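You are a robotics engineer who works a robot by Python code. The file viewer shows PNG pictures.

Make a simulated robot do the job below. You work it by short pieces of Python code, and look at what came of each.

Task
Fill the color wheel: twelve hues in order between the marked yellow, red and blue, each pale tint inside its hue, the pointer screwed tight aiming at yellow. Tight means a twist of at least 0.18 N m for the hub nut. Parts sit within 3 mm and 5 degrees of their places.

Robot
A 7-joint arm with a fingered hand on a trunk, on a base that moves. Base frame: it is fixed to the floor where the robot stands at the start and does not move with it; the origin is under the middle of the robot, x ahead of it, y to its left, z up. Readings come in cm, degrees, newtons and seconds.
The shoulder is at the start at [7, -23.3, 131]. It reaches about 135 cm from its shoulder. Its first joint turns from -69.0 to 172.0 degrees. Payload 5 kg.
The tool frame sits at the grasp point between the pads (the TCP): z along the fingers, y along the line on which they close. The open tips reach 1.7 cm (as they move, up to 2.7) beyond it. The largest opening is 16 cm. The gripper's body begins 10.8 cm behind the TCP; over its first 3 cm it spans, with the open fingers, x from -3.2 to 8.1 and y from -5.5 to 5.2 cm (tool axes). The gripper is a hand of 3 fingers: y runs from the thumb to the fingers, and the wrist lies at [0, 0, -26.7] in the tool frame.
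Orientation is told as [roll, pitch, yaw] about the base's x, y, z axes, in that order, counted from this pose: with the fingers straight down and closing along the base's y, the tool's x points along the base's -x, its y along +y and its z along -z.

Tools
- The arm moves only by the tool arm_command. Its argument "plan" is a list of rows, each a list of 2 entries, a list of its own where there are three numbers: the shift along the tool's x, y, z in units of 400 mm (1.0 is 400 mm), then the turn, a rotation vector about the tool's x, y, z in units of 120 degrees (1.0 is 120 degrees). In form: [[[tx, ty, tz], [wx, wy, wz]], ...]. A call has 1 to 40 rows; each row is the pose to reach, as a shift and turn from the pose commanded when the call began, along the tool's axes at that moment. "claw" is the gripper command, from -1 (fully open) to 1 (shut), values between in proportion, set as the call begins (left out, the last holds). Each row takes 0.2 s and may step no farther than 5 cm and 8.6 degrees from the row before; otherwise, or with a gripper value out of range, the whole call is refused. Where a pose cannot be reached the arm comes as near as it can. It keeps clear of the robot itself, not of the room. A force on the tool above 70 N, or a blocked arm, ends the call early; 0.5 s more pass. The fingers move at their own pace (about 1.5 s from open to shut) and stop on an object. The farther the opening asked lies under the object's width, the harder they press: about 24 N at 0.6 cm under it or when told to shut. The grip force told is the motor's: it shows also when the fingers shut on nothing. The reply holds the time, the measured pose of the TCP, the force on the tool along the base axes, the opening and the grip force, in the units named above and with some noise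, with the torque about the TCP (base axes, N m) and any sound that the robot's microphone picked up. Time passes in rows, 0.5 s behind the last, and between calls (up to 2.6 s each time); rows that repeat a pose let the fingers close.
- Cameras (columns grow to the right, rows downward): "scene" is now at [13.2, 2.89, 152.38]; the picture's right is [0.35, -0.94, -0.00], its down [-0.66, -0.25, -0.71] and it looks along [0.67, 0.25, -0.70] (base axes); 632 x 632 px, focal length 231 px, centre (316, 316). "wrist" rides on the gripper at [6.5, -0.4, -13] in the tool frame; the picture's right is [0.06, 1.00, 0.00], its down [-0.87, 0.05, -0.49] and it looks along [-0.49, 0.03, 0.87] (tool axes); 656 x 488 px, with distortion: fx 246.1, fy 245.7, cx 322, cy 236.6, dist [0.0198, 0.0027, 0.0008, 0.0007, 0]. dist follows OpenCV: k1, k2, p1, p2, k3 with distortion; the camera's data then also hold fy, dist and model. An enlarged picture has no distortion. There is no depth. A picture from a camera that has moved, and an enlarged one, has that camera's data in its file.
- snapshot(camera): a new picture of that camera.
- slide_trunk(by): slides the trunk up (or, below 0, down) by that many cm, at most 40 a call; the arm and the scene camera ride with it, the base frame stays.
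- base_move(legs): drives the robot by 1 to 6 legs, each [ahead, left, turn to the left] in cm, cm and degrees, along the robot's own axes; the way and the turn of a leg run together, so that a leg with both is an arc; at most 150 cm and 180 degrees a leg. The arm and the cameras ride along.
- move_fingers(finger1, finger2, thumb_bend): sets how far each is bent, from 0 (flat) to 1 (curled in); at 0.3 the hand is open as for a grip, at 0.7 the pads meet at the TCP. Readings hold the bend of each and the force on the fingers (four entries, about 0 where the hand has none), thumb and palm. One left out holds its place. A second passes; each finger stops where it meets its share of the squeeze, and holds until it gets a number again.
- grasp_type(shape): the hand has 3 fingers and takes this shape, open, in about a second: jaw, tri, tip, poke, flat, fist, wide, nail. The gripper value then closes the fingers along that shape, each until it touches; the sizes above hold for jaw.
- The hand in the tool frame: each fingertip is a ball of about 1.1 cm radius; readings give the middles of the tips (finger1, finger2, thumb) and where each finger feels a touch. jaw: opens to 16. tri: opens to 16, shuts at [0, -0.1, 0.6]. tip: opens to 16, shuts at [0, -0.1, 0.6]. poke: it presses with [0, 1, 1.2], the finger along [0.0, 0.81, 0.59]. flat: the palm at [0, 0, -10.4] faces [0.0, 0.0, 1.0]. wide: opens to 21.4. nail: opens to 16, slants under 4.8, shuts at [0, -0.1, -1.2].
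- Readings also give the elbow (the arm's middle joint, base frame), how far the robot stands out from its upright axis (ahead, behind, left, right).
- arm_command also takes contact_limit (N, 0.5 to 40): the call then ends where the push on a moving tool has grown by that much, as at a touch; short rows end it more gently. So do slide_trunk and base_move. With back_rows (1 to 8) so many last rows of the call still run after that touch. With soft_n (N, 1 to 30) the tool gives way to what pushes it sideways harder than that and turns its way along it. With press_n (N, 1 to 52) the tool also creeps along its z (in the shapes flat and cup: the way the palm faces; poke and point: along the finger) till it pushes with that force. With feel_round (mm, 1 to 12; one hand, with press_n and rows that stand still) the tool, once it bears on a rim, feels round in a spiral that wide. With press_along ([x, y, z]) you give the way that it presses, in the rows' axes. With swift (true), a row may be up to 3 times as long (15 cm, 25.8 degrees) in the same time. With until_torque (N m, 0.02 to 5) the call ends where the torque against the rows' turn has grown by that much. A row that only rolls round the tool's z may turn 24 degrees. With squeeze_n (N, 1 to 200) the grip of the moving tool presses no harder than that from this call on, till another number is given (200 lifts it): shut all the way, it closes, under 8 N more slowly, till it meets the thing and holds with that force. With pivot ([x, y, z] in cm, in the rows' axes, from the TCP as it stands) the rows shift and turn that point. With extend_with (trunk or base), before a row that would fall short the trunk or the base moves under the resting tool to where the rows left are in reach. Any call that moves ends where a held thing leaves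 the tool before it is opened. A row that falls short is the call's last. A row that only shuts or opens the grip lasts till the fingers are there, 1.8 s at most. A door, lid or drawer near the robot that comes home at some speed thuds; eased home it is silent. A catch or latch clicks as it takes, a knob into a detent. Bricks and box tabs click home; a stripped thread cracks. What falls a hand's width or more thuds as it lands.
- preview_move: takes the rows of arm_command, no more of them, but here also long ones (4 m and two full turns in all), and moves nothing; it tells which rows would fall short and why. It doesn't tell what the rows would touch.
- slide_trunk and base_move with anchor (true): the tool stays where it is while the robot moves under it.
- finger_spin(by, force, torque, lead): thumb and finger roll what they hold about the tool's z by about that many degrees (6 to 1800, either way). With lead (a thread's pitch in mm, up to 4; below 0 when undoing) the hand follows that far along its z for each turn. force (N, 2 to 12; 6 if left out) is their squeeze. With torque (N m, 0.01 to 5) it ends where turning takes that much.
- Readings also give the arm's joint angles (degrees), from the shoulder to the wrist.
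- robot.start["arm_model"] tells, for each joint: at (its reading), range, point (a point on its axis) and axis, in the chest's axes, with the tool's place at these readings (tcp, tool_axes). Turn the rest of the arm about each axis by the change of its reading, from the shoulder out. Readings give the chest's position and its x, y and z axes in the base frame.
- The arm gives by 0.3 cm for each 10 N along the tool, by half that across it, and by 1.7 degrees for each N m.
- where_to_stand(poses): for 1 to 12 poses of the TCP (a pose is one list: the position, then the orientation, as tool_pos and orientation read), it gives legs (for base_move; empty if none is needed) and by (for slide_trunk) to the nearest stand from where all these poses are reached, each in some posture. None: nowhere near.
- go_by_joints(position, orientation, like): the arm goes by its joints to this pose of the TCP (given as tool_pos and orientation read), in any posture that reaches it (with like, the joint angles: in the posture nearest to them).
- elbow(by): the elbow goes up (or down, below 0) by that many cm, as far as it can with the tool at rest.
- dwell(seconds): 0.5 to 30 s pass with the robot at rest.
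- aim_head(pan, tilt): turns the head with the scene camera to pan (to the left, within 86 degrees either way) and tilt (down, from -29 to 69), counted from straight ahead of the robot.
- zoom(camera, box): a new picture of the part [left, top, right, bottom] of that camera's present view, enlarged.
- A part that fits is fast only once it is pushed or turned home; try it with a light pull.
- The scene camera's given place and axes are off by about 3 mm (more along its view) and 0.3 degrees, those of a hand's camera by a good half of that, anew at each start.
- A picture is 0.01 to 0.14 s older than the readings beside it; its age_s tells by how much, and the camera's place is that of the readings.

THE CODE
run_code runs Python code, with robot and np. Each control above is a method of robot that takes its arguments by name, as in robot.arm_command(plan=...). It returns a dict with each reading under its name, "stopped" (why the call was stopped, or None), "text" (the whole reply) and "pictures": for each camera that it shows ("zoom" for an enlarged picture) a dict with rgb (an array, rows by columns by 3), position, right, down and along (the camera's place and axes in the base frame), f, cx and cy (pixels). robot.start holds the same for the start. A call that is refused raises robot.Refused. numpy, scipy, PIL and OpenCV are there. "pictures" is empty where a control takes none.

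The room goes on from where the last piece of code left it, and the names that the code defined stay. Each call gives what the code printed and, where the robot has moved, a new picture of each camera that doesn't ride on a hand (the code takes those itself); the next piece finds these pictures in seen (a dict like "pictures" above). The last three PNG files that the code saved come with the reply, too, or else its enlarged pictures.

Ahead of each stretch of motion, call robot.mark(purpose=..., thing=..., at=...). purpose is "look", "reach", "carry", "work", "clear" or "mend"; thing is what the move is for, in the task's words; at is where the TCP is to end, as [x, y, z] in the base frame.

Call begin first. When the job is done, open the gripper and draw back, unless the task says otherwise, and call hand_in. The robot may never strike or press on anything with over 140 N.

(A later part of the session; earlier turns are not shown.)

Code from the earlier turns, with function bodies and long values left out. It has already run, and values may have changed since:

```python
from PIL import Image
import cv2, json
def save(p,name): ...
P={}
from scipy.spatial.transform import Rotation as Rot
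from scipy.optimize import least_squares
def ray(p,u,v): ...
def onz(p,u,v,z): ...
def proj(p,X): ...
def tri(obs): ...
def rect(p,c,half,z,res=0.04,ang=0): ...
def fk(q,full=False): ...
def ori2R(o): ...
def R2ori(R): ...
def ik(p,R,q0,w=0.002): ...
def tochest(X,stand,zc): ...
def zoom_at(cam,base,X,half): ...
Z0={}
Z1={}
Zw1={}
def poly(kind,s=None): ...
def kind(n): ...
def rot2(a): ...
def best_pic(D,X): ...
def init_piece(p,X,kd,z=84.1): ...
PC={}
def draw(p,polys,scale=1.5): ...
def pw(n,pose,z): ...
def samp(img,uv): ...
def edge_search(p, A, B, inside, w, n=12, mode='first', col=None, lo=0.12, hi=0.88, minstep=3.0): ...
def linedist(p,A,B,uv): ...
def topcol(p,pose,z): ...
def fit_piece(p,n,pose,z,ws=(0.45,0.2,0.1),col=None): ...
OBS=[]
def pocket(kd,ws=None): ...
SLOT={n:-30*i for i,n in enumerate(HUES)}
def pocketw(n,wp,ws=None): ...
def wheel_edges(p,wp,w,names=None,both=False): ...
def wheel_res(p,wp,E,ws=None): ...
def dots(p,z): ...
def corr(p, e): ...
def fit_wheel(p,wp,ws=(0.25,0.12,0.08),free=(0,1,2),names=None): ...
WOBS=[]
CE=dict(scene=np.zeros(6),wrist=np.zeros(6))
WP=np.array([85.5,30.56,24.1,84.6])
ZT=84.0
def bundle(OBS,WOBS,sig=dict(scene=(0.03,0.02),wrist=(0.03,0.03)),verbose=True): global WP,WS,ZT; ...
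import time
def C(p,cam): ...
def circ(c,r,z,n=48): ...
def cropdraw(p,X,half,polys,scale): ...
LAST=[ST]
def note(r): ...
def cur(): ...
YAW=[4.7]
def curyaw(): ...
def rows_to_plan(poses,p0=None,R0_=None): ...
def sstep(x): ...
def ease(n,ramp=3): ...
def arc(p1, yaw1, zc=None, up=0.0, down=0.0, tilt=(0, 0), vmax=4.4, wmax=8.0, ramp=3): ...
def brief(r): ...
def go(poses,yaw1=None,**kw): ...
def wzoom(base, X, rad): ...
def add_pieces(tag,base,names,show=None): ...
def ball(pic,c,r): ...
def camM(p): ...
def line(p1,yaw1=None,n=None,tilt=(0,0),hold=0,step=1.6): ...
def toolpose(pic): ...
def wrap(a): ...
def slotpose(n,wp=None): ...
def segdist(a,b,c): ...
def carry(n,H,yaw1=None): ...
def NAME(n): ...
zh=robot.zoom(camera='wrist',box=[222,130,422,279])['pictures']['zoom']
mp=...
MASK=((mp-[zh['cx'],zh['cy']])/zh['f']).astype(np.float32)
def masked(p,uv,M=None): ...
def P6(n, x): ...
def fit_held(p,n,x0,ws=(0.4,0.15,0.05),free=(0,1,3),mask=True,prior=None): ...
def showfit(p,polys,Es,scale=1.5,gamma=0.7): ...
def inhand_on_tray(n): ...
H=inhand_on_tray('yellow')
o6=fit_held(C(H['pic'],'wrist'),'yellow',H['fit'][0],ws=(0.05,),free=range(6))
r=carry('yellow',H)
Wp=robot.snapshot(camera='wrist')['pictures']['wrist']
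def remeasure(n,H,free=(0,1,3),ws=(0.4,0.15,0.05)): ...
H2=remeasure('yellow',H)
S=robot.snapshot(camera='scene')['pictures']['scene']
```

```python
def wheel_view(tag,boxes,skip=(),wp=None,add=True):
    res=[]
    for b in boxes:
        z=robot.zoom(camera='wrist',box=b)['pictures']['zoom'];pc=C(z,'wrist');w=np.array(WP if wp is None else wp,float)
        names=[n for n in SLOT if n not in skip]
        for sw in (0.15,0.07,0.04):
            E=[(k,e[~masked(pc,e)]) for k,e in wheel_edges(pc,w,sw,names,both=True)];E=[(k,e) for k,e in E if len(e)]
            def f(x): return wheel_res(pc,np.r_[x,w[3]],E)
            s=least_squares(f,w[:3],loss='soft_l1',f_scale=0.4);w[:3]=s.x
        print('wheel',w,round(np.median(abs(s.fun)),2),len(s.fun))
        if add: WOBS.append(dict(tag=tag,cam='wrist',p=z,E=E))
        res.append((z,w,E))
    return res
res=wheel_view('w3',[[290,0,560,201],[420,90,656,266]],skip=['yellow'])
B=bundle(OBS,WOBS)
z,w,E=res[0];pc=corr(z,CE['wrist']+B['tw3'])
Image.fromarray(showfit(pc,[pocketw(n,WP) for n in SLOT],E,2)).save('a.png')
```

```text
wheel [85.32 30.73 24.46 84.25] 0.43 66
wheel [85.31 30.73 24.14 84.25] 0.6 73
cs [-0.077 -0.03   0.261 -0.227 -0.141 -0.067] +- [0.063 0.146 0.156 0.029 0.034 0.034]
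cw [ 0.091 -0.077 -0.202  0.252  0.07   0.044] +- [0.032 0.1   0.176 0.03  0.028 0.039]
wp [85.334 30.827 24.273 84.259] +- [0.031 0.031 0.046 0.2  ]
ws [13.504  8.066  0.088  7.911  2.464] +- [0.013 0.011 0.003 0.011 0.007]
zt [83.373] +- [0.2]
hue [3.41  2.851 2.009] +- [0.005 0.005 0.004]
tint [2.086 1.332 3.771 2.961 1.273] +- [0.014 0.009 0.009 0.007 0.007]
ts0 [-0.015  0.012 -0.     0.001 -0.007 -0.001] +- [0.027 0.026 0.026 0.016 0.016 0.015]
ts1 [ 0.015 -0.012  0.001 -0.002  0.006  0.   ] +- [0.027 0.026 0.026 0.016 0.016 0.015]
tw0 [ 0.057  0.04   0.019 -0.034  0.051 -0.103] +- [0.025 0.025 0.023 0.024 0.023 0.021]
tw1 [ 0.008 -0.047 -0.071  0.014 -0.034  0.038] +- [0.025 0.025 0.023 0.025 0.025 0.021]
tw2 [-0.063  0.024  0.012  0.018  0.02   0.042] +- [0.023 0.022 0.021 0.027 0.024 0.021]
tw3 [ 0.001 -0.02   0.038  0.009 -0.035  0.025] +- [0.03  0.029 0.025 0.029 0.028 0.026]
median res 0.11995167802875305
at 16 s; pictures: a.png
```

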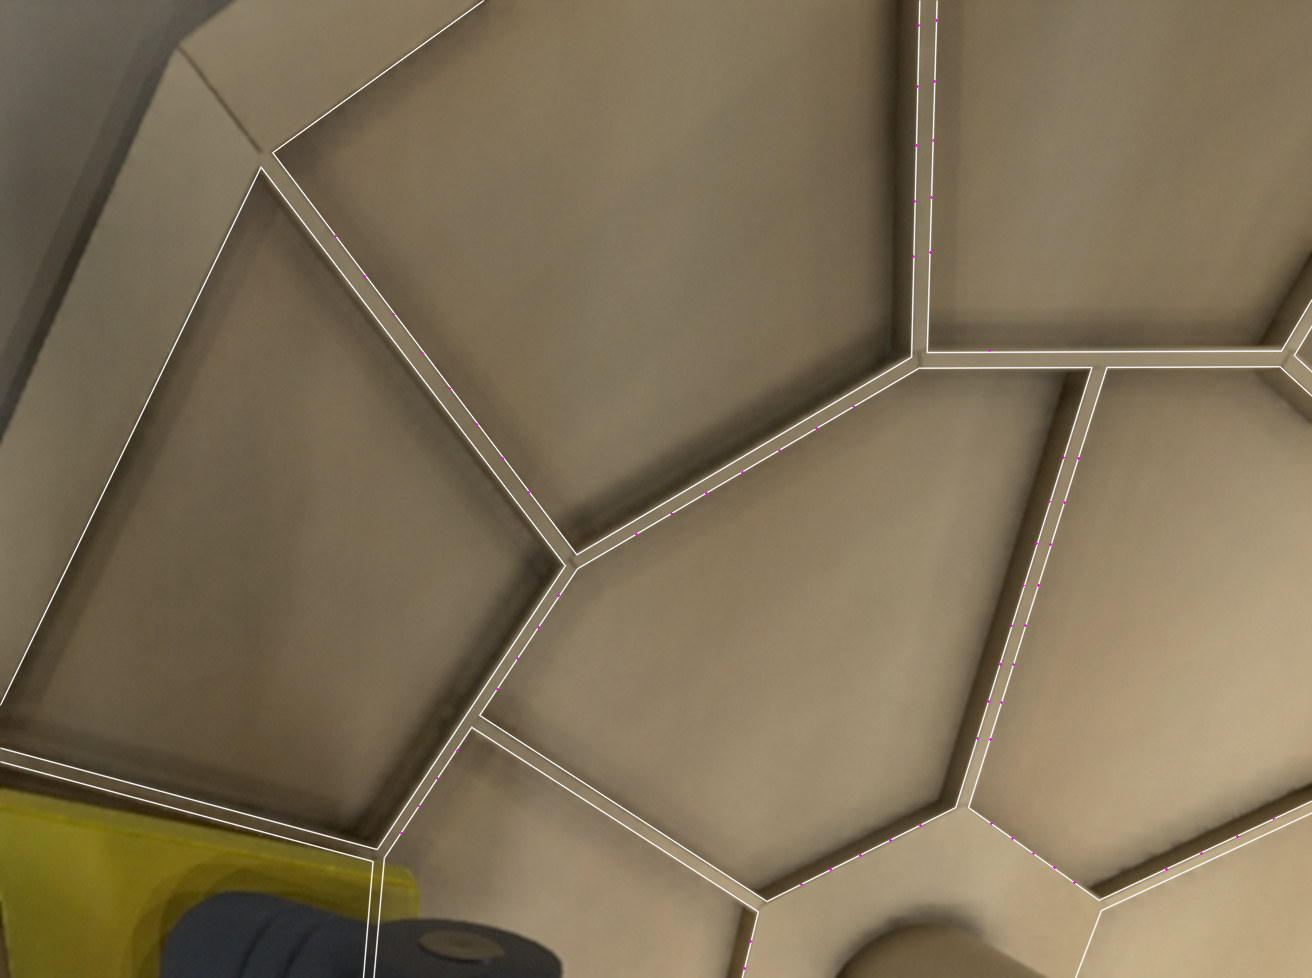

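```python
TH=0.8
def Rx6(x): return Rot.from_euler('zxy',x[3:6],degrees=True).as_matrix()
def prism(n,x):
    V=poly(kind(n));R=Rx6(x)
    return np.c_[V,np.zeros(len(V))]@R.T+x[:3],np.c_[V,np.full(len(V),-TH)]@R.T+x[:3]
def vis_edges(p,n,x):
    T,Bt=prism(n,x);K=len(T);out=[]
    for k in range(K):
        A,B_=T[k],T[(k+1)%K];d=(B_-A)/np.linalg.norm(B_-A);no=np.array([d[1],-d[0],0]);no*=np.sign(no@(A-x[:3]))
        v=p['position']-(A+B_)/2;s=no@v/v[2]
        out.append((k,0,s))
        if s>0.0: out.append((k,1,s))
    return out
def logimg(p):
    im=cv2.GaussianBlur(p['rgb'].astype(np.float32),(0,0),0.8);return np.log(im+14)
def fingerish(p,uv):
    c=samp(p['rgb'],np.atleast_2d(uv));return (c.max(1)<62)&(c.max(1)-c.min(1)<12)
def coarse(p,n,x0,rng=0.5,ar=8,usemask=True):
    L=logimg(p);gx=cv2.Sobel(L,cv2.CV_32F,1,0)/8;gy=cv2.Sobel(L,cv2.CV_32F,0,1)/8
    Jxx=cv2.GaussianBlur((gx*gx).sum(2),(0,0),1);Jxy=cv2.GaussianBlur((gx*gy).sum(2),(0,0),1);Jyy=cv2.GaussianBlur((gy*gy).sum(2),(0,0),1)
    Hh,Ww=Jxx.shape;x0=np.array(x0,float);ve=vis_edges(p,n,x0);best=(-1,)
    ok=np.ones((Hh,Ww),np.float32)
    if usemask: cv2.fillPoly(ok,[np.round(MASK*p['f']+[p['cx'],p['cy']]).astype(np.int32)],0)
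    g=np.arange(-rng,rng+1e-6,0.025);D=np.stack(np.meshgrid(g,g),-1).reshape(-1,2)
    for da in np.arange(-ar,ar+.01,0.5):
        x=x0.copy();x[3]+=da;TB=prism(n,x);K=len(TB[0]);Xs=[];Ns=[]
        for k,l,s in ve:
            if l==1 and s<0.05: continue
            A,B_=TB[l][k],TB[l][(k+1)%K];m=int(3*np.linalg.norm(A-B_))+2
            a,b=proj(p,[A,B_]);t=(b-a)/np.linalg.norm(b-a)
            Xs.append(A+(B_-A)*np.linspace(.05,.95,m)[:,None]);Ns.append(np.tile([-t[1],t[0]],(m,1)))
        Xs=np.concatenate(Xs);Ns=np.concatenate(Ns);uv=proj(p,Xs)
        Ja=(proj(p,Xs+[.1,0,0])-uv)/.1;Jb=(proj(p,Xs+[0,.1,0])-uv)/.1
        U=uv[None]+D[:,None,0:1]*Ja[None]+D[:,None,1:2]*Jb[None]
        iu=np.clip(U[...,0].astype(int),0,Ww-1);iv=np.clip(U[...,1].astype(int),0,Hh-1)
        en=Jxx[iv,iu]*Ns[:,0]**2+2*Jxy[iv,iu]*Ns[:,0]*Ns[:,1]+Jyy[iv,iu]*Ns[:,1]**2
        et=Jxx[iv,iu]+Jyy[iv,iu]-en
        gg=np.maximum(0,np.sqrt(np.maximum(en,0))-2*np.sqrt(np.maximum(et,0)))
        sc=(np.sqrt(gg)*ok[iv,iu]).sum(1);j=sc.argmax()
        if sc[j]>best[0]: x[:2]+=D[j];best=(sc[j],x)
    return best[1]
def held_edges(p,n,x,wpx,usemask):
    TB=prism(n,x);K=len(TB[0]);E=[];q=dict(p);q['rgb']=np.log(p['rgb'].astype(np.float32)+14)*100
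    for k,l,s in vis_edges(p,n,x):
        if 0<s<0.08: 
            if l==0: continue
        A,B_=TB[l][k],TB[l][(k+1)%K]
        e=edge_search(q,A,B_,TB[l].mean(0),wpx,n=int(4+5*np.linalg.norm(A-B_)),mode='max',lo=0.04,hi=0.96,minstep=1.5 if (l==0 and s>0) else 3.5)
        if len(e):
            if usemask: e=e[~masked(p,e)]
            else:
                a,b=proj(p,[A,B_]);t=(b-a)/np.linalg.norm(b-a);nv=np.array([-t[1],t[0]])
                e=e[~(fingerish(p,e+2.5*nv)|fingerish(p,e-2.5*nv))]
        if len(e)>1: E.append(((k,l),e))
    return E
def held_res(p,n,x,E):
    TB=prism(n,x);K=len(TB[0]);uv=[proj(p,TB[0]),proj(p,TB[1])];r=[np.zeros(0)]
    for (k,l),e in E:
        a,b=uv[l][k],uv[l][(k+1)%K];t=(b-a)/np.linalg.norm(b-a);r.append((e-a)@np.array([-t[1],t[0]]))
    return np.concatenate(r)
def fit_multi(views,n,x0,sig=(1,1,0.08,20,1.0,1.0),ws=(4,2.5,2)):
    # views: (picture, use finger mask, weight)
    x=np.array(x0,float);x0=x.copy()
    for w in ws:
        Es=[held_edges(p,n,x,w,m) for p,m,wt in views]
        def f(y): return np.concatenate([wt*held_res(p,n,y,E) for (p,m,wt),E in zip(views,Es)]+[(y-x0)/np.array(sig)*0.7])
        s=least_squares(f,x,loss='soft_l1',f_scale=0.5);x=s.x
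    return x,Es,[(round(float(np.median(abs(held_res(p,n,x,E)))),2),sum(len(e) for k,e in E)) if E else None for (p,m,wt),E in zip(views,Es)]
zw=robot.zoom(camera='wrist',box=[222,130,422,279])['pictures']['zoom'];pwc=C(zw,'wrist')
p,R=toolpose(zw);x0=np.r_[p+R@H['loc'],Rot.from_matrix(R@H['Rp']).as_euler('zxy',degrees=True)]
t0=time.time();x1=coarse(pwc,'yellow',x0);print(x0,x1,time.time()-t0)
o=fit_multi([(pwc,True,1)],'yellow',x1);print(o[0],o[2])
zs=zoom_at('scene',S,x1[:3],52.6);psc=C(zs,'scene')
print(fit_wheel(psc,WP,names=[n for n in SLOT if n not in('yellow','yellow_green','green','pale_yellow')])[0],WP)
o2=fit_multi([(pwc,True,1),(psc,False,1)],'yellow',o[0],sig=(1,1,.3,20,5,5));print(o2[0],o2[2])
Image.fromarray(showfit(pwc,list(prism('yellow',o2[0])),o2[1][0],2)).save('a.png')
Image.fromarray(cropdraw(psc,x1[:3],90,list(prism('yellow',o2[0]))+[pocketw(n,WP) for n in SLOT],5)).save('b.png')
```

```text
[95.3  35.2  86.18 24.07 -0.38 -0.04] [94.98 35.05 86.18 28.57 -0.38 -0.04] 2.242863178253174
[95.   35.   86.42 28.64 -1.4   1.39] [(0.15, 87)]
[85.29 30.82 24.23 84.26] [85.33 30.83 24.27 84.26]
[95.   35.07 86.13 28.46 -1.09  0.5 ] [(0.24, 77), (0.3, 129)]
at 16 s; pictures: a.png, b.png
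```

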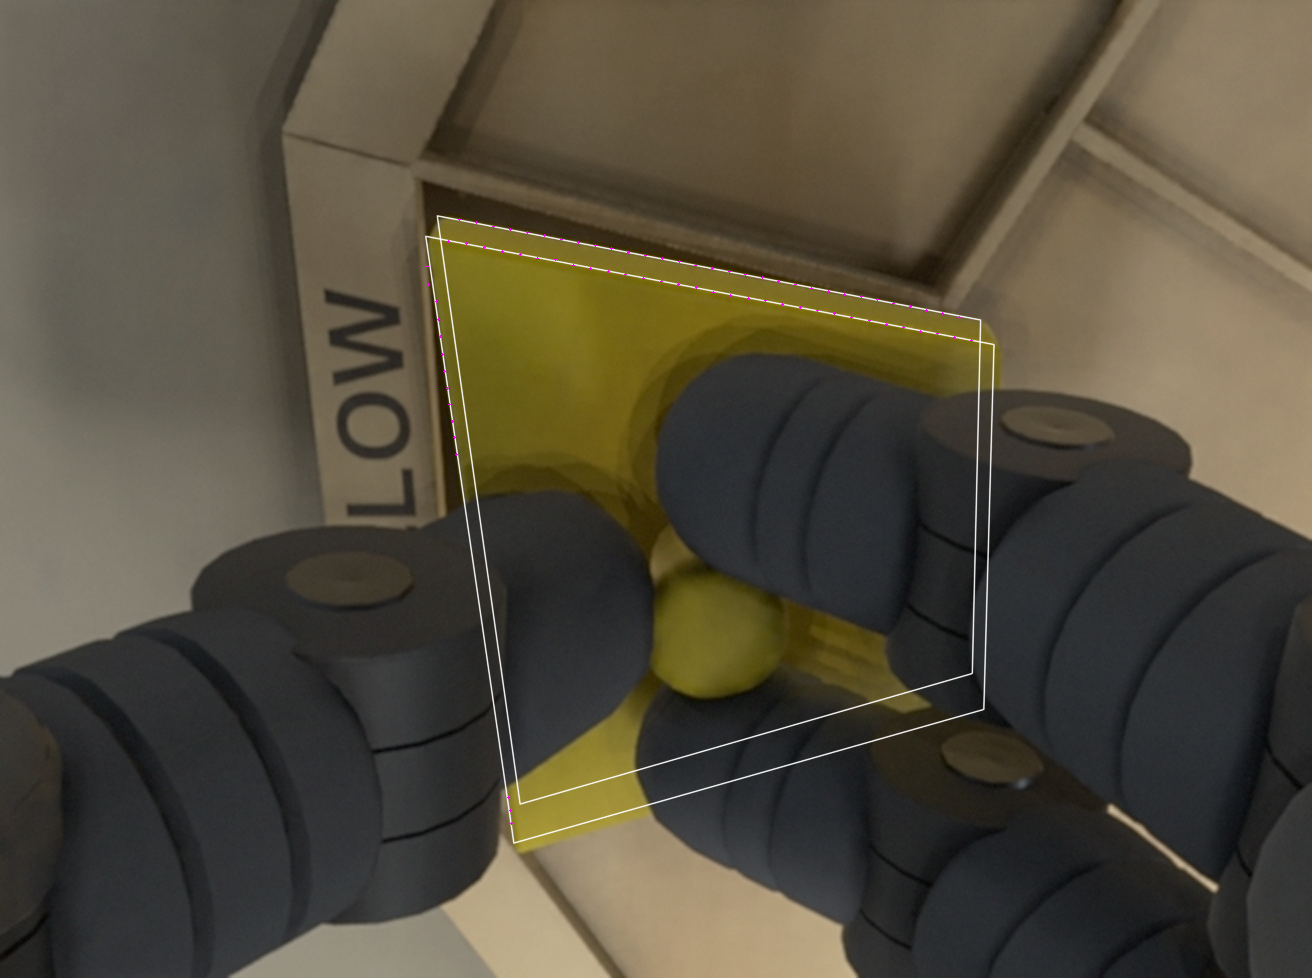

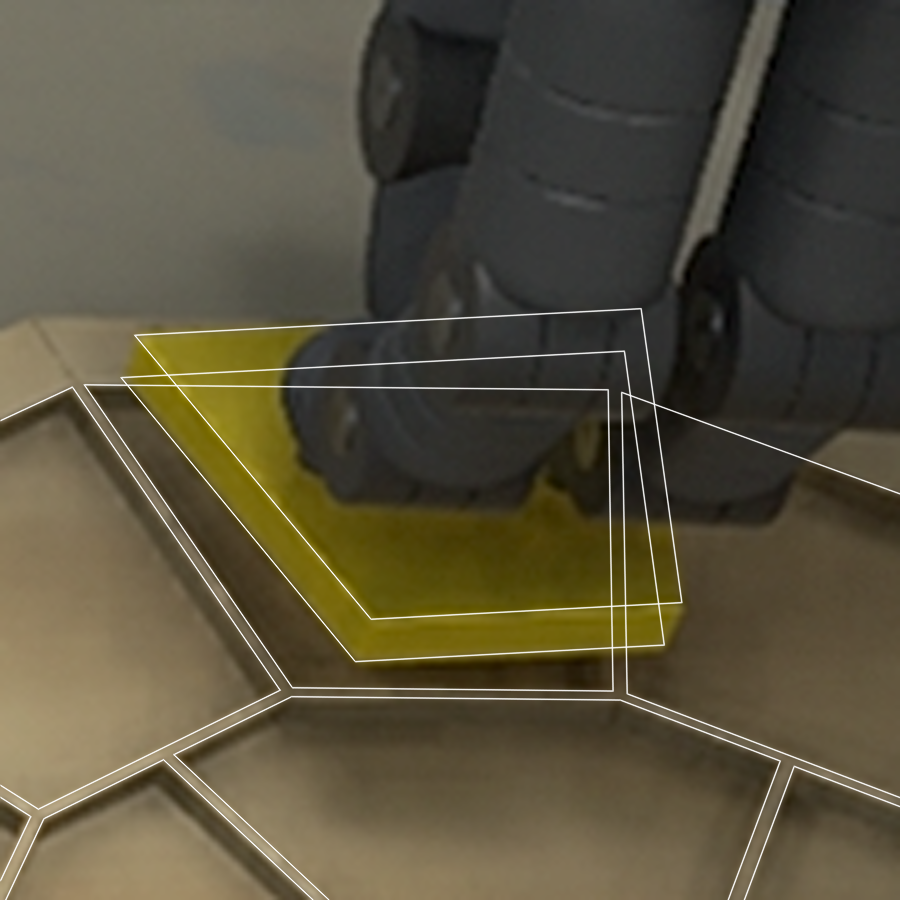

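```python
for pic in (Wp,H2['pic'],zw):
    p,R=toolpose(pic);print(np.array2string(p,precision=3),R2ori(R),pic['age_s'])
print(LAST[0]['tool_pos'],LAST[0]['orientation'])
q=robot.snapshot(camera='wrist');print(q['text'],q['taken'])
za=robot.zoom(camera='wrist',box=[275,155,385,237])['pictures']['zoom']
Image.fromarray(showfit(C(za,'wrist'),[],[],2,0.55)).save('a.png')
zb=Zw1['c'];Image.fromarray(cropdraw(corr(OBS[-4]['p'],CE['wrist']+B['tw2']),np.r_[PC['blue_violet'][:2],ZT],300,[pw('blue_violet',PC['blue_violet'],ZT),pw('blue_violet',PC['blue_violet'],ZT-.8)],2)).save('b.png')
Image.fromarray(cropdraw(corr(OBS[-3]['p'],CE['wrist']+B['tw2']),np.r_[PC['green'][:2],ZT],300,[pw('green',PC['green'],ZT),pw('green',PC['green'],ZT-.8)],2)).save('c.png')
```

```text
[95.605 35.235 88.101] [ -0.09   0.34 110.6 ] 0.033
[95.605 35.235 88.101] [ -0.09   0.34 110.6 ] 0.033
[95.605 35.235 88.101] [ -0.09   0.34 110.6 ] 0.033
[95.46, 35.19, 87.96] [-0.1, 0.3, 110.5]
taken
at 16 s; pictures: a.png, b.png, c.png
```

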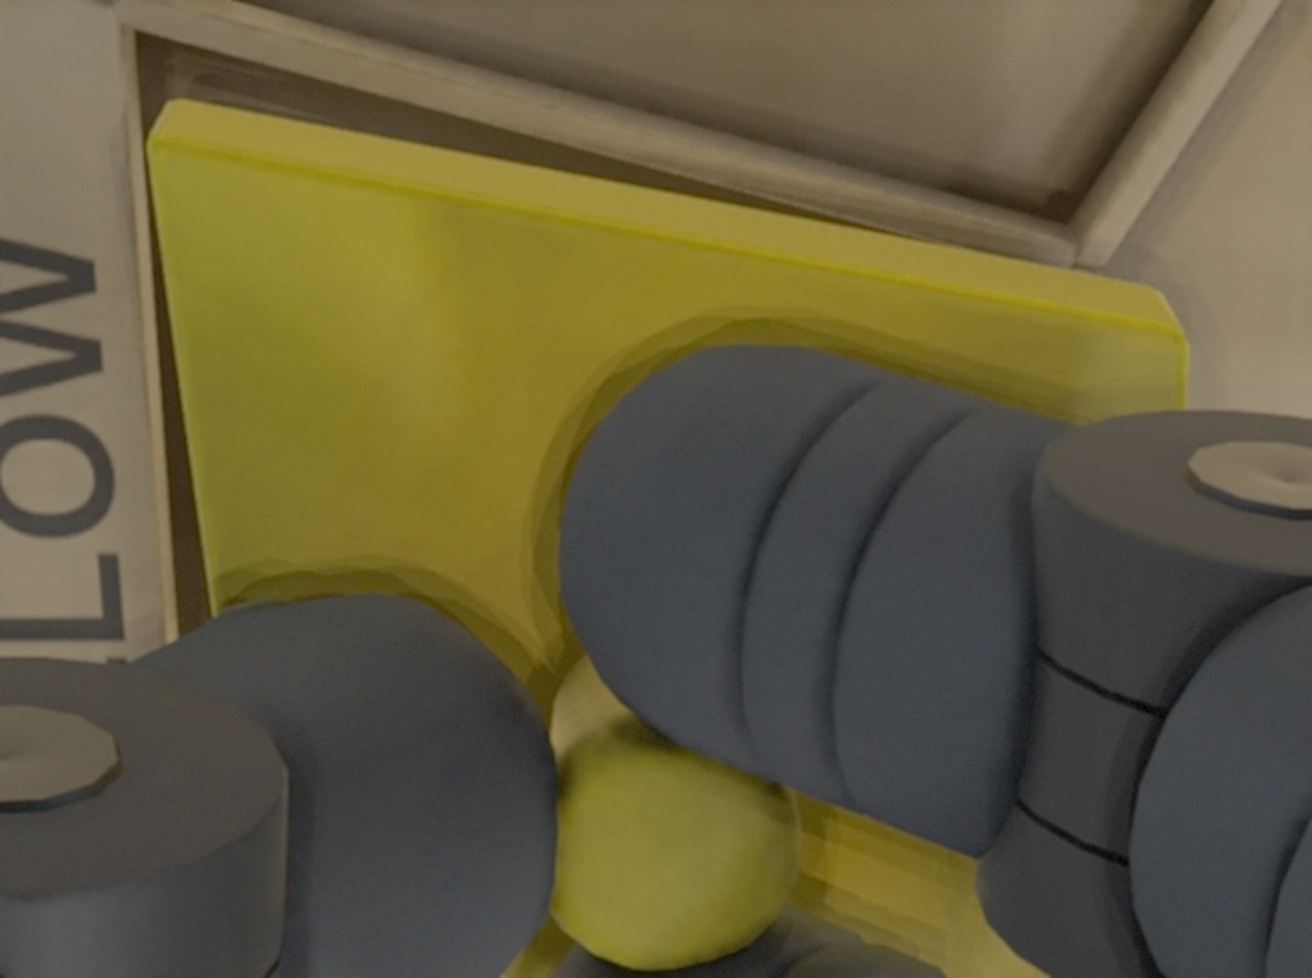

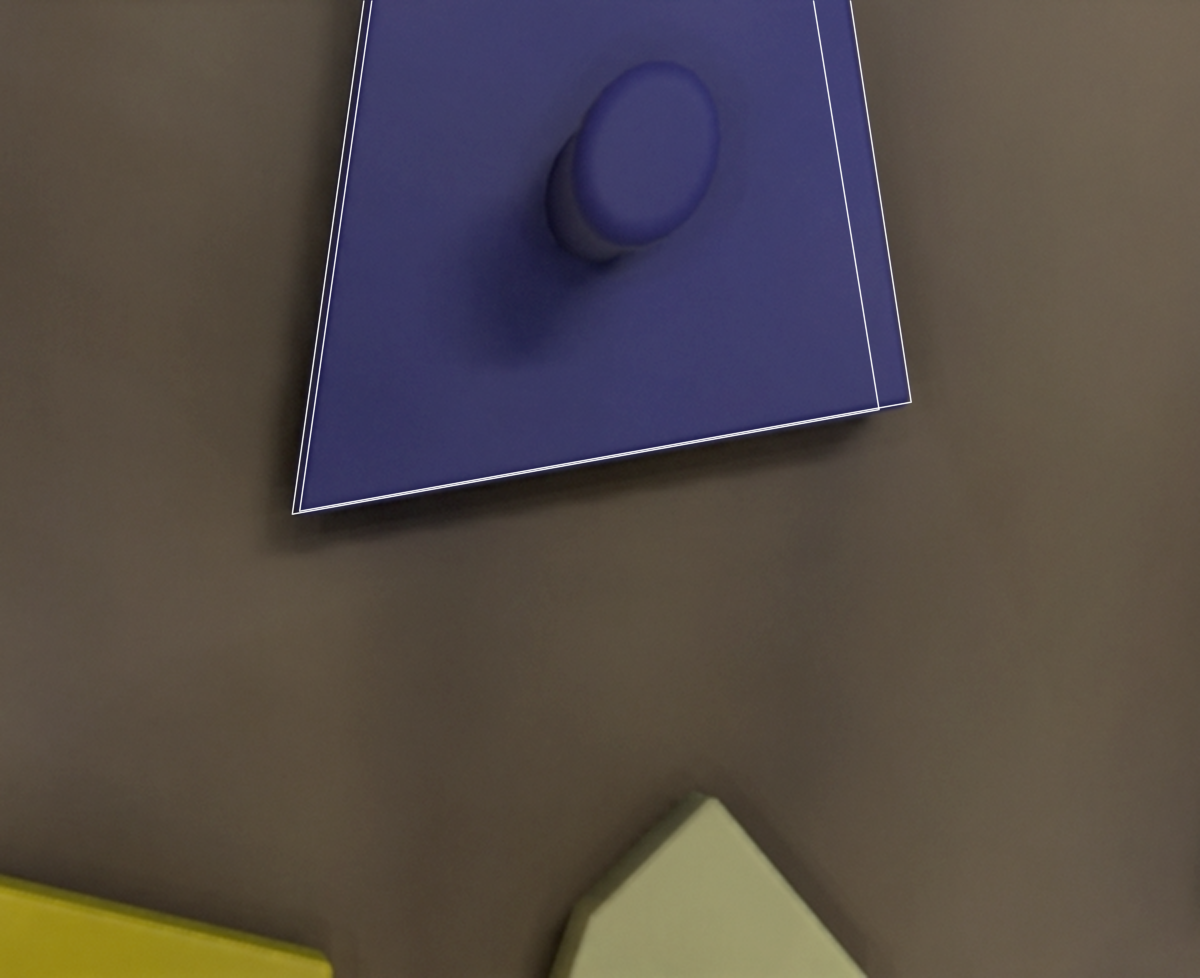

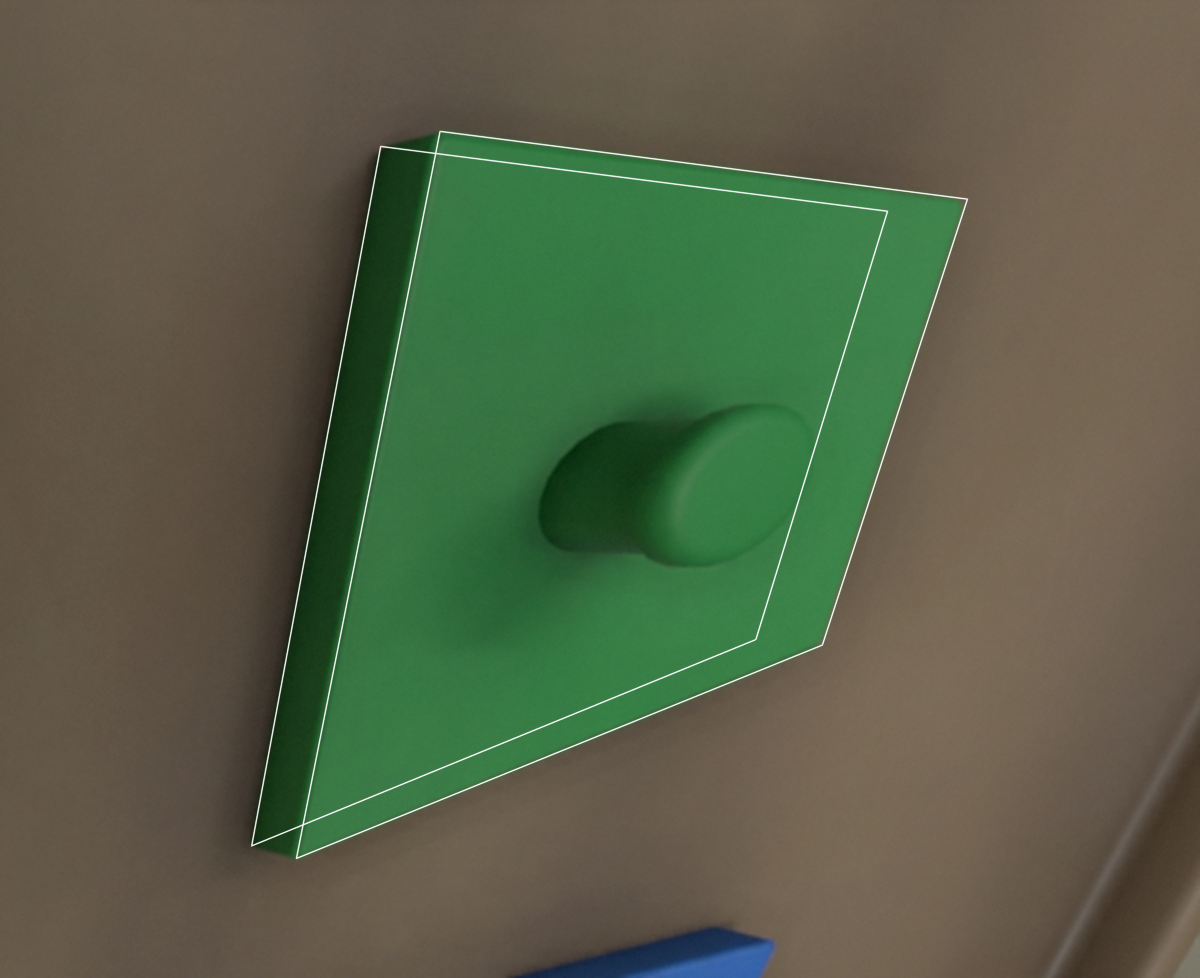

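```python
mp=np.array([(-1800,840),(-200,600),(0,660),(150,615),(190,580),(250,540),(375,518),(450,490),(530,484),(590,500),(650,540),(650,450),(665,395),(700,360),(760,346),(850,357),(935,390),(1010,384),(1090,390),(1170,425),(1198,470),(1312,510),(1800,540),(3000,840),(3000,2400),(880,2400),(840,925),(740,885),(670,845),(632,790),(630,700),(600,735),(512,785),(503,830),(490,880),(400,930),(340,978),(200,1400),(200,2400),(-1800,2400)],float)/2
MASK=((mp-[zw['cx'],zw['cy']])/zw['f']).astype(np.float32)
pwc=corr(zw,CE['wrist']+B['tw3'])
for zsig in (0.01,0.08,1):
    o=fit_multi([(pwc,True,1)],'yellow',[95.,35.03,86.2,28.5,-0.38,-0.04],sig=(1,1,zsig,20,.5,.5),ws=(6,4,2));print(zsig,o[0],o[2],[(k,len(e)) for k,e in o[1][0]])
o=fit_multi([(pwc,True,1)],'yellow',o[0],sig=(1,1,1,20,5,5),ws=(2,));print(o[0],o[2])
Image.fromarray(showfit(pwc,list(prism('yellow',o[0])),o[1][0],2)).save('a.png')
pt=C(H['pic'],'wrist')
ot=fit_multi([(pt,True,1)],'yellow',[*H['fit'][0][:4],0,0],sig=(1,1,1,20,.3,.3),ws=(6,4,2));print(ot[0],ot[2],ZT,toolpose(H['pic'])[0])
print(slotpose('yellow'))
```

```text
0.01 [95.01 35.02 86.33 28.69 -1.1   1.63] [(0.25, 90)] [((0, 0), 17), ((1, 0), 9), ((2, 0), 2), ((3, 0), 31), ((3, 1), 31)]
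0.08 [95.03 35.01 86.39 28.21 -0.78 -0.05] [(0.22, 87)] [((0, 0), 14), ((1, 0), 9), ((2, 0), 2), ((3, 0), 31), ((3, 1), 31)]
1 [95.04 35.   86.42 28.16 -0.81 -0.18] [(0.16, 84)] [((0, 0), 11), ((1, 0), 9), ((2, 0), 2), ((3, 0), 31), ((3, 1), 31)]
[95.02 35.   86.39 28.4  -1.05  0.71] [(0.2, 87)]
[ 77.28  55.18  83.46 279.34  -0.02  -0.58] [(0.04, 86)] 83.37276806994568 [77.29 54.83 85.31]
[95.37 35.35 24.27]
at 16 s; pictures: a.png
```

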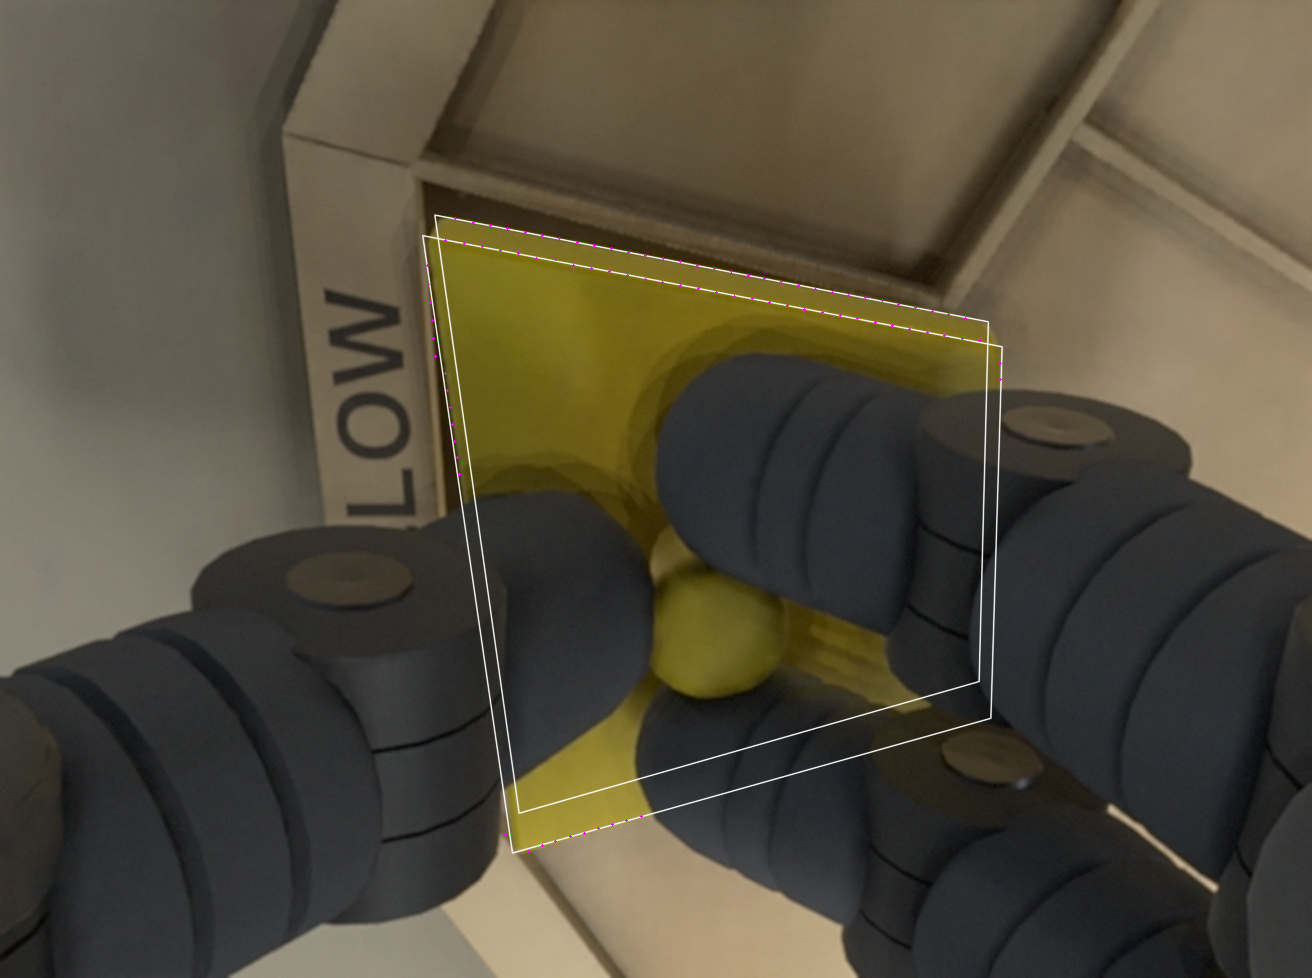

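```python
POSE=[None]
def sync():
    pic=robot.snapshot(camera='wrist')['pictures']['wrist'];POSE[0]=toolpose(pic);return pic
def cur(): return POSE[0][0].copy(),POSE[0][1].copy()
def curori(): return R2ori(POSE[0][1])
def curyaw():
    y=curori()[2];YAW[0]=YAW[0]+wrap(y-YAW[0]);return YAW[0]
def go(poses,yaw1=None,**kw):
    r=note(robot.arm_command(plan=rows_to_plan(poses),**kw))
    if yaw1 is not None: YAW[0]=yaw1
    sync();curyaw();brief(r)
    print('    err',cur()[0]-poses[-1][0],np.degrees(Rot.from_matrix(cur()[1]@poses[-1][1].T).as_rotvec()),'cam-read',cur()[0]-r['tool_pos'])
    return r
def interp(p1,R1,n,hold=0,lead=1.45):
    p0,Ra=cur();w=Rot.from_matrix(R1@Ra.T).as_rotvec();out=[]
    for i in range(1,n+1):
        s=np.sin(np.pi/2*i/n);h=min(1,s*lead)
        out.append((np.r_[p0[:2]+h*(p1-p0)[:2],p0[2]+s*(p1[2]-p0[2])],Rot.from_rotvec(w*h).as_matrix()@Ra))
    return out+[out[-1]]*hold
def tool_for(x,goal,ztop,tiltgain=0.0):
    # tool pose that takes the held piece from x to goal (x,y,yaw) at height ztop
    p,R=cur();dR=Rot.from_euler('z',wrap(goal[2]-x[3]),degrees=True).as_matrix()@Rot.from_euler('xy',-tiltgain*np.array(x[4:6]),degrees=True).as_matrix()
    return np.r_[goal[:2],ztop]+dR@(p-x[:3]),dR@R
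def measure_held(n,xguess,do_coarse=True,zs=0.12,save_as=None):
    z=robot.zoom(camera='wrist',box=[222,130,422,279])['pictures']['zoom'];pc=C(z,'wrist')
    x1=coarse(pc,n,xguess) if do_coarse else np.array(xguess,float)
    o=fit_multi([(pc,True,1)],n,x1,sig=(1,1,zs,20,.5,.5),ws=(5,3,2))
    p,R=toolpose(z);x=o[0]
    print('held',n,x,o[2],[(k,len(e)) for k,e in o[1][0]],'loc',R.T@(x[:3]-p))
    if save_as: Image.fromarray(showfit(pc,list(prism(n,x))+[pocketw(m,WP) for m in SLOT],o[1][0],1.5)).save(save_as)
    return x,z
def ride(x,pose0,pose1):
    (p0,Ra),(p1,Rb)=pose0,pose1;dR=Rb@Ra.T
    return np.r_[p1+dR@(x[:3]-p0),Rot.from_matrix(dR@Rx6(x)).as_euler('zxy',degrees=True)]
sync();curyaw()
x=np.array([95.02,35.01,86.35,28.5,-0.9,0.5]);sp=slotpose('yellow')
p1,R1=tool_for(x,sp,WP[3]+0.8+0.3);pose0=cur()
robot.mark(purpose='carry',thing='yellow hue piece',at=[float(v) for v in p1-[0,0,0.8]])
r=go(interp(p1,R1,3,hold=1))
xg=ride(x,pose0,cur());print(xg)
x,z=measure_held('yellow',xg,do_coarse=False,save_as='a.png');print(sp)
res=wheel_view('w4',[[290,0,560,201],[420,90,656,266]],skip=['yellow'])
```

```text
t 17.2 pos [95.89, 35.52, 86.98] ori [0.1, 0.1, 106.2] F [0.0, -1.3, -0.5] M [0.0, -0.01, 0.0] gap 0.27 grip 6.0 ff [3.0, 2.7, 0.0, 0.1, 3.4, 0.0] q [104.5, 18.2, -125.3, 86.4, -60.3, 15.2, -33.7] stop None
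    ['touch: [[0.67, 0.74, 0.47], [-0.67, 0.7, 0.57], [-0.07, -0.12, 0.41]]', "joints allow a turn about the tool's z of: [210.0, -150.0]"]
    err [0.07 0.   0.04] [ 0.19  0.23 -0.1 ] cam-read [0.15 0.02 0.17]
[95.44 35.36 85.4  24.17 -0.67  0.8 ]
held yellow [95.4  35.37 85.41 24.23 -0.4   0.77] [(0.2, 88)] [((0, 0), 16), ((1, 0), 9), ((2, 0), 2), ((3, 0), 30), ((3, 1), 31)] loc [-0.03  0.66  1.74]
[95.37 35.35 24.27]
wheel [85.27 30.75 24.32 84.26] 0.75 66
wheel [85.28 30.88 24.53 84.26] 0.65 43
at 17 s; pictures: scene, a.png
```

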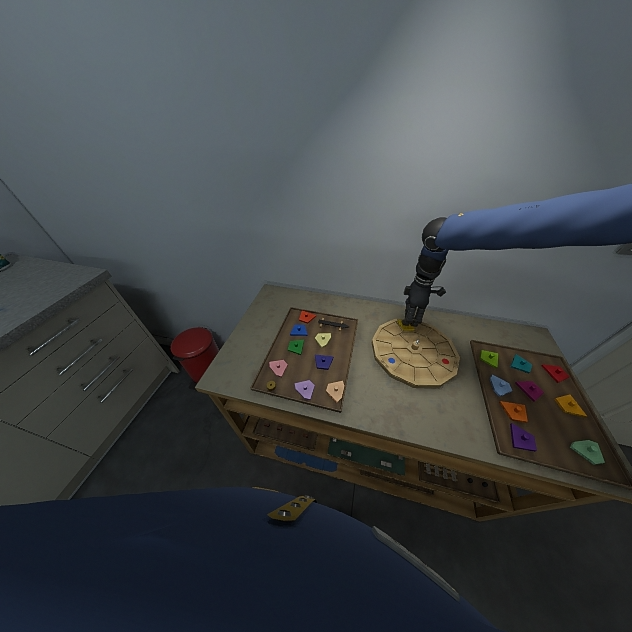

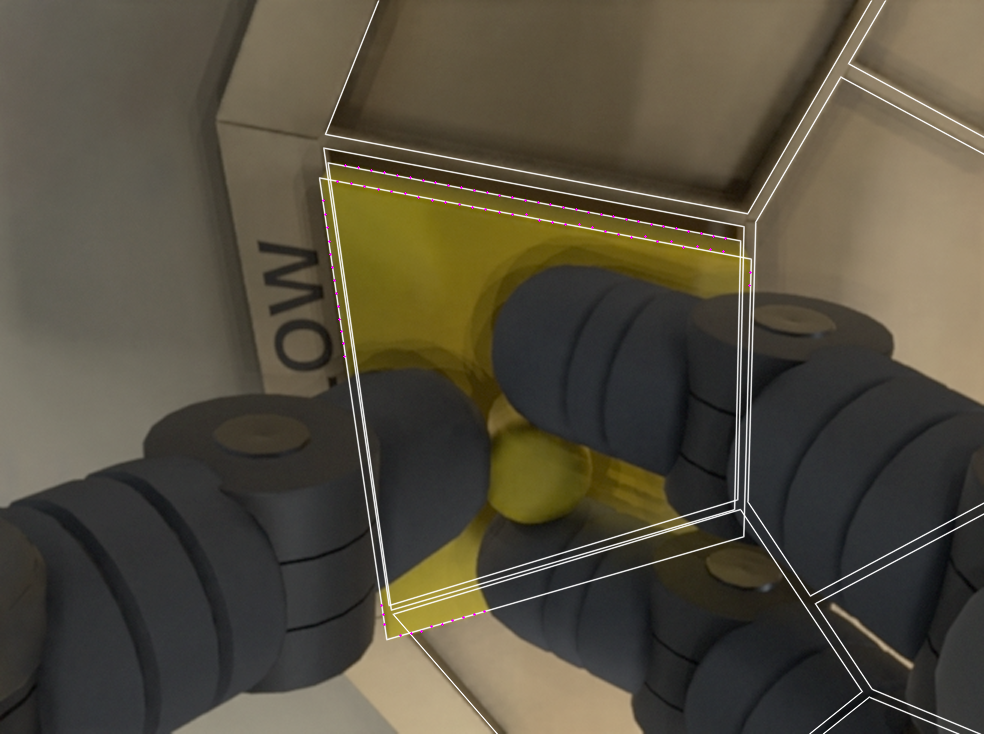

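```python
p1,R1=tool_for(x,sp+[-0.03,-0.02,0],WP[3]+0.3-0.2);pose0=cur()
r=go(interp(p1,R1,4),contact_limit=2.5);print(r.get('touch'))
xg=ride(x,pose0,cur());print(xg)
x,z=measure_held('yellow',xg,do_coarse=False,save_as='a.png');print(sp)
S=robot.snapshot(camera='scene')['pictures']['scene']
save(zoom_at('scene',S,cur()[0]-[0,0,2],20),'c.png')
```

```text
t 18.3 pos [95.78, 35.53, 86.45] ori [0.1, 0.1, 106.2] F [1.3, -1.5, 0.7] M [0.0, -0.05, 0.04] gap 0.32 grip 6.1 ff [4.4, 2.7, 0.0, 0.0, 4.3, 0.1] q [104.0, 18.2, -125.3, 86.2, -60.2, 14.9, -33.8] stop stopped in row 3: the force on the tool changed by as much as was asked; the commanded pose now lies on the row's line, as far along as the tool got
    ['touch: [[0.8, 0.68, 0.66], [-0.71, 0.75, 0.45], [-0.11, -0.49, 0.79]]', "joints allow a turn about the tool's z of: [210.0, -150.0]", "stopped in row 3: the force on the tool changed by as much as was asked; the commanded pose now lies on the row's line, as far along as the tool got"]
    err [-0.12 -0.03  0.49] [-0.14 -0.02 -0.01] cam-read [ 0.08 -0.06  0.14]
[[0.8, 0.68, 0.66], [-0.71, 0.75, 0.45], [-0.11, -0.49, 0.79]]
[95.22 35.3  84.85 24.26 -0.54  0.75]
held yellow [95.26 35.24 84.92 24.55 -0.08  0.59] [(0.27, 90)] [((0, 0), 17), ((1, 0), 9), ((2, 0), 2), ((3, 0), 31), ((3, 1), 31)] loc [0.04 0.64 1.68]
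[95.37 35.35 24.27]
at 18 s; pictures: scene, a.png, c.png
```

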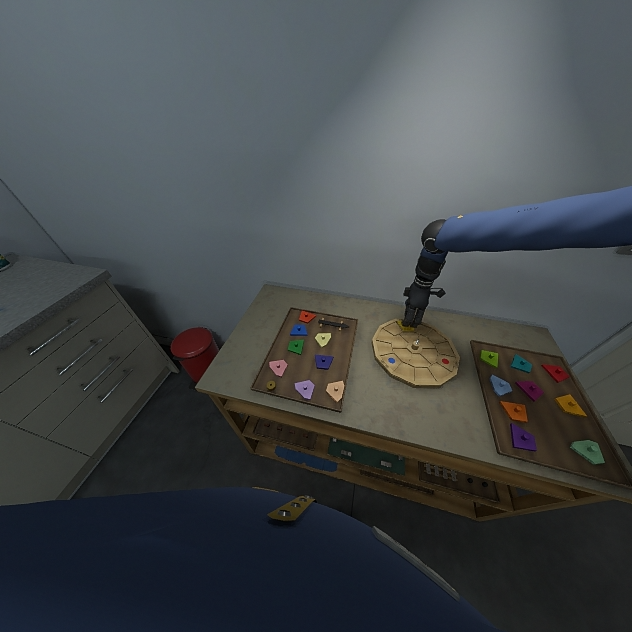

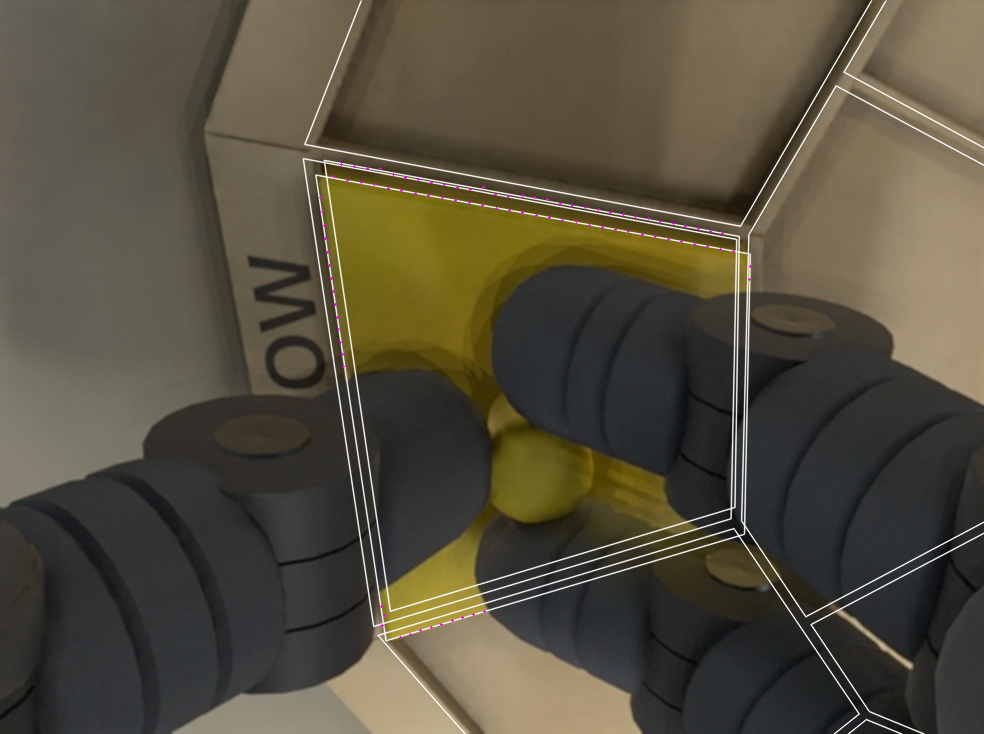

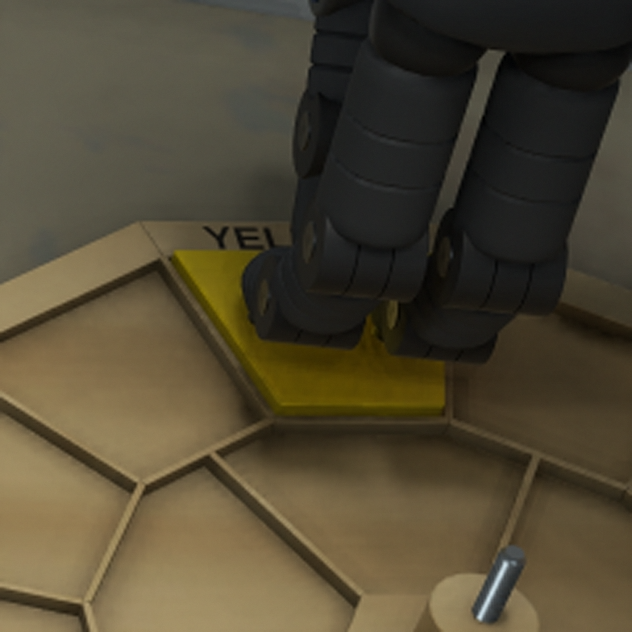

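```python
def wheel_multi(pics,skip=(),free=(0,1,2,3),wp=None,sws=(0.2,0.1,0.05),usemask=True):
    w=np.array(WP if wp is None else wp,float);free=list(free);names=[n for n in SLOT if n not in skip]
    for sw in sws:
        Es=[]
        for pc in pics:
            q=dict(pc);q['rgb']=np.log(pc['rgb'].astype(np.float32)+14)*130
            E=[(k,e[~masked(pc,e)] if usemask else e) for k,e in wheel_edges(q,w,sw,names,both=True)];Es.append([(k,e) for k,e in E if len(e)])
        def f(x):
            a=w.copy();a[free]=x;return np.concatenate([wheel_res(pc,a,E) for pc,E in zip(pics,Es) if E])
        s=least_squares(f,w[free],loss='soft_l1',f_scale=0.4);w[free]=s.x
    return w,Es,round(float(np.median(abs(s.fun))),2),len(s.fun)
zs_=[robot.zoom(camera='wrist',box=b)['pictures']['zoom'] for b in [[250,0,520,201],[420,60,656,236],[440,200,656,361]]]
o=wheel_multi([C(z,'wrist') for z in zs_],skip=['yellow']);print(o[0],o[2:],WP)
for t in ['w3','w4']:
    o_=wheel_multi([C(w['p'],'wrist') for w in WOBS if w['tag']==t],skip=['yellow']);print(t,o_[0],o_[2:])
zs=zoom_at('scene',S,np.r_[90,33,84.3],52.6);psc=C(zs,'scene')
os_=wheel_multi([psc],skip=['yellow','yellow_green','green','pale_yellow'],free=(0,1,2),usemask=False);print('scene',os_[0],os_[2:])
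o2=fit_multi([(psc,False,1)],'yellow',[95.35,35.33,84.7,24.3,0,0],sig=(.05,.05,1,1,1,1),ws=(2,1.5));print(o2[0],o2[2])
Image.fromarray(cropdraw(psc,o2[0][:3],70,list(prism('yellow',o2[0]))[:1]+[pocketw(n,os_[0]) for n in SLOT],7)).save('b.png')
for nm in ['yellow','red','blue']: print(nm,tri([(corr(Z0['wheel'],CE['scene']),*proj(Z0['wheel'],dots(Z0['wheel'],84.1)[nm])[0]),(corr(Z1['wheel'],CE['scene']),*proj(Z1['wheel'],dots(Z1['wheel'],84.1)[nm])[0]),(corr(P['wwheel'],CE['wrist']+B['tw0']),*proj(P['wwheel'],dots(P['wwheel'],84.1)[nm])[0])]))
```

```text
[85.38 30.84 24.41 84.27] (0.63, 123) [85.33 30.83 24.27 84.26]
w3 [85.34 30.82 24.36 84.33] (0.35, 179)
w4 [85.36 30.78 24.29 84.41] (0.37, 152)
scene [85.29 30.82 24.27 84.26] (0.25, 396)
[95.37 35.37 84.57 24.06 -0.56 -1.03] [(0.26, 130)]
yellow (array([95.24, 35.25, 83.75]), [np.float64(0.014639268677372592), np.float64(0.03625856074033979), np.float64(0.02183635511662761)])
red (array([84.27, 20.07, 83.8 ]), [np.float64(0.016265846956759138), np.float64(0.020517659498245713), np.float64(0.012516395507383449)])
blue (array([76.62, 37.13, 83.77]), [np.float64(0.017126952088750504), np.float64(0.02537272601192951), np.float64(0.008620523438964859)])
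at 18 s; pictures: b.png
```

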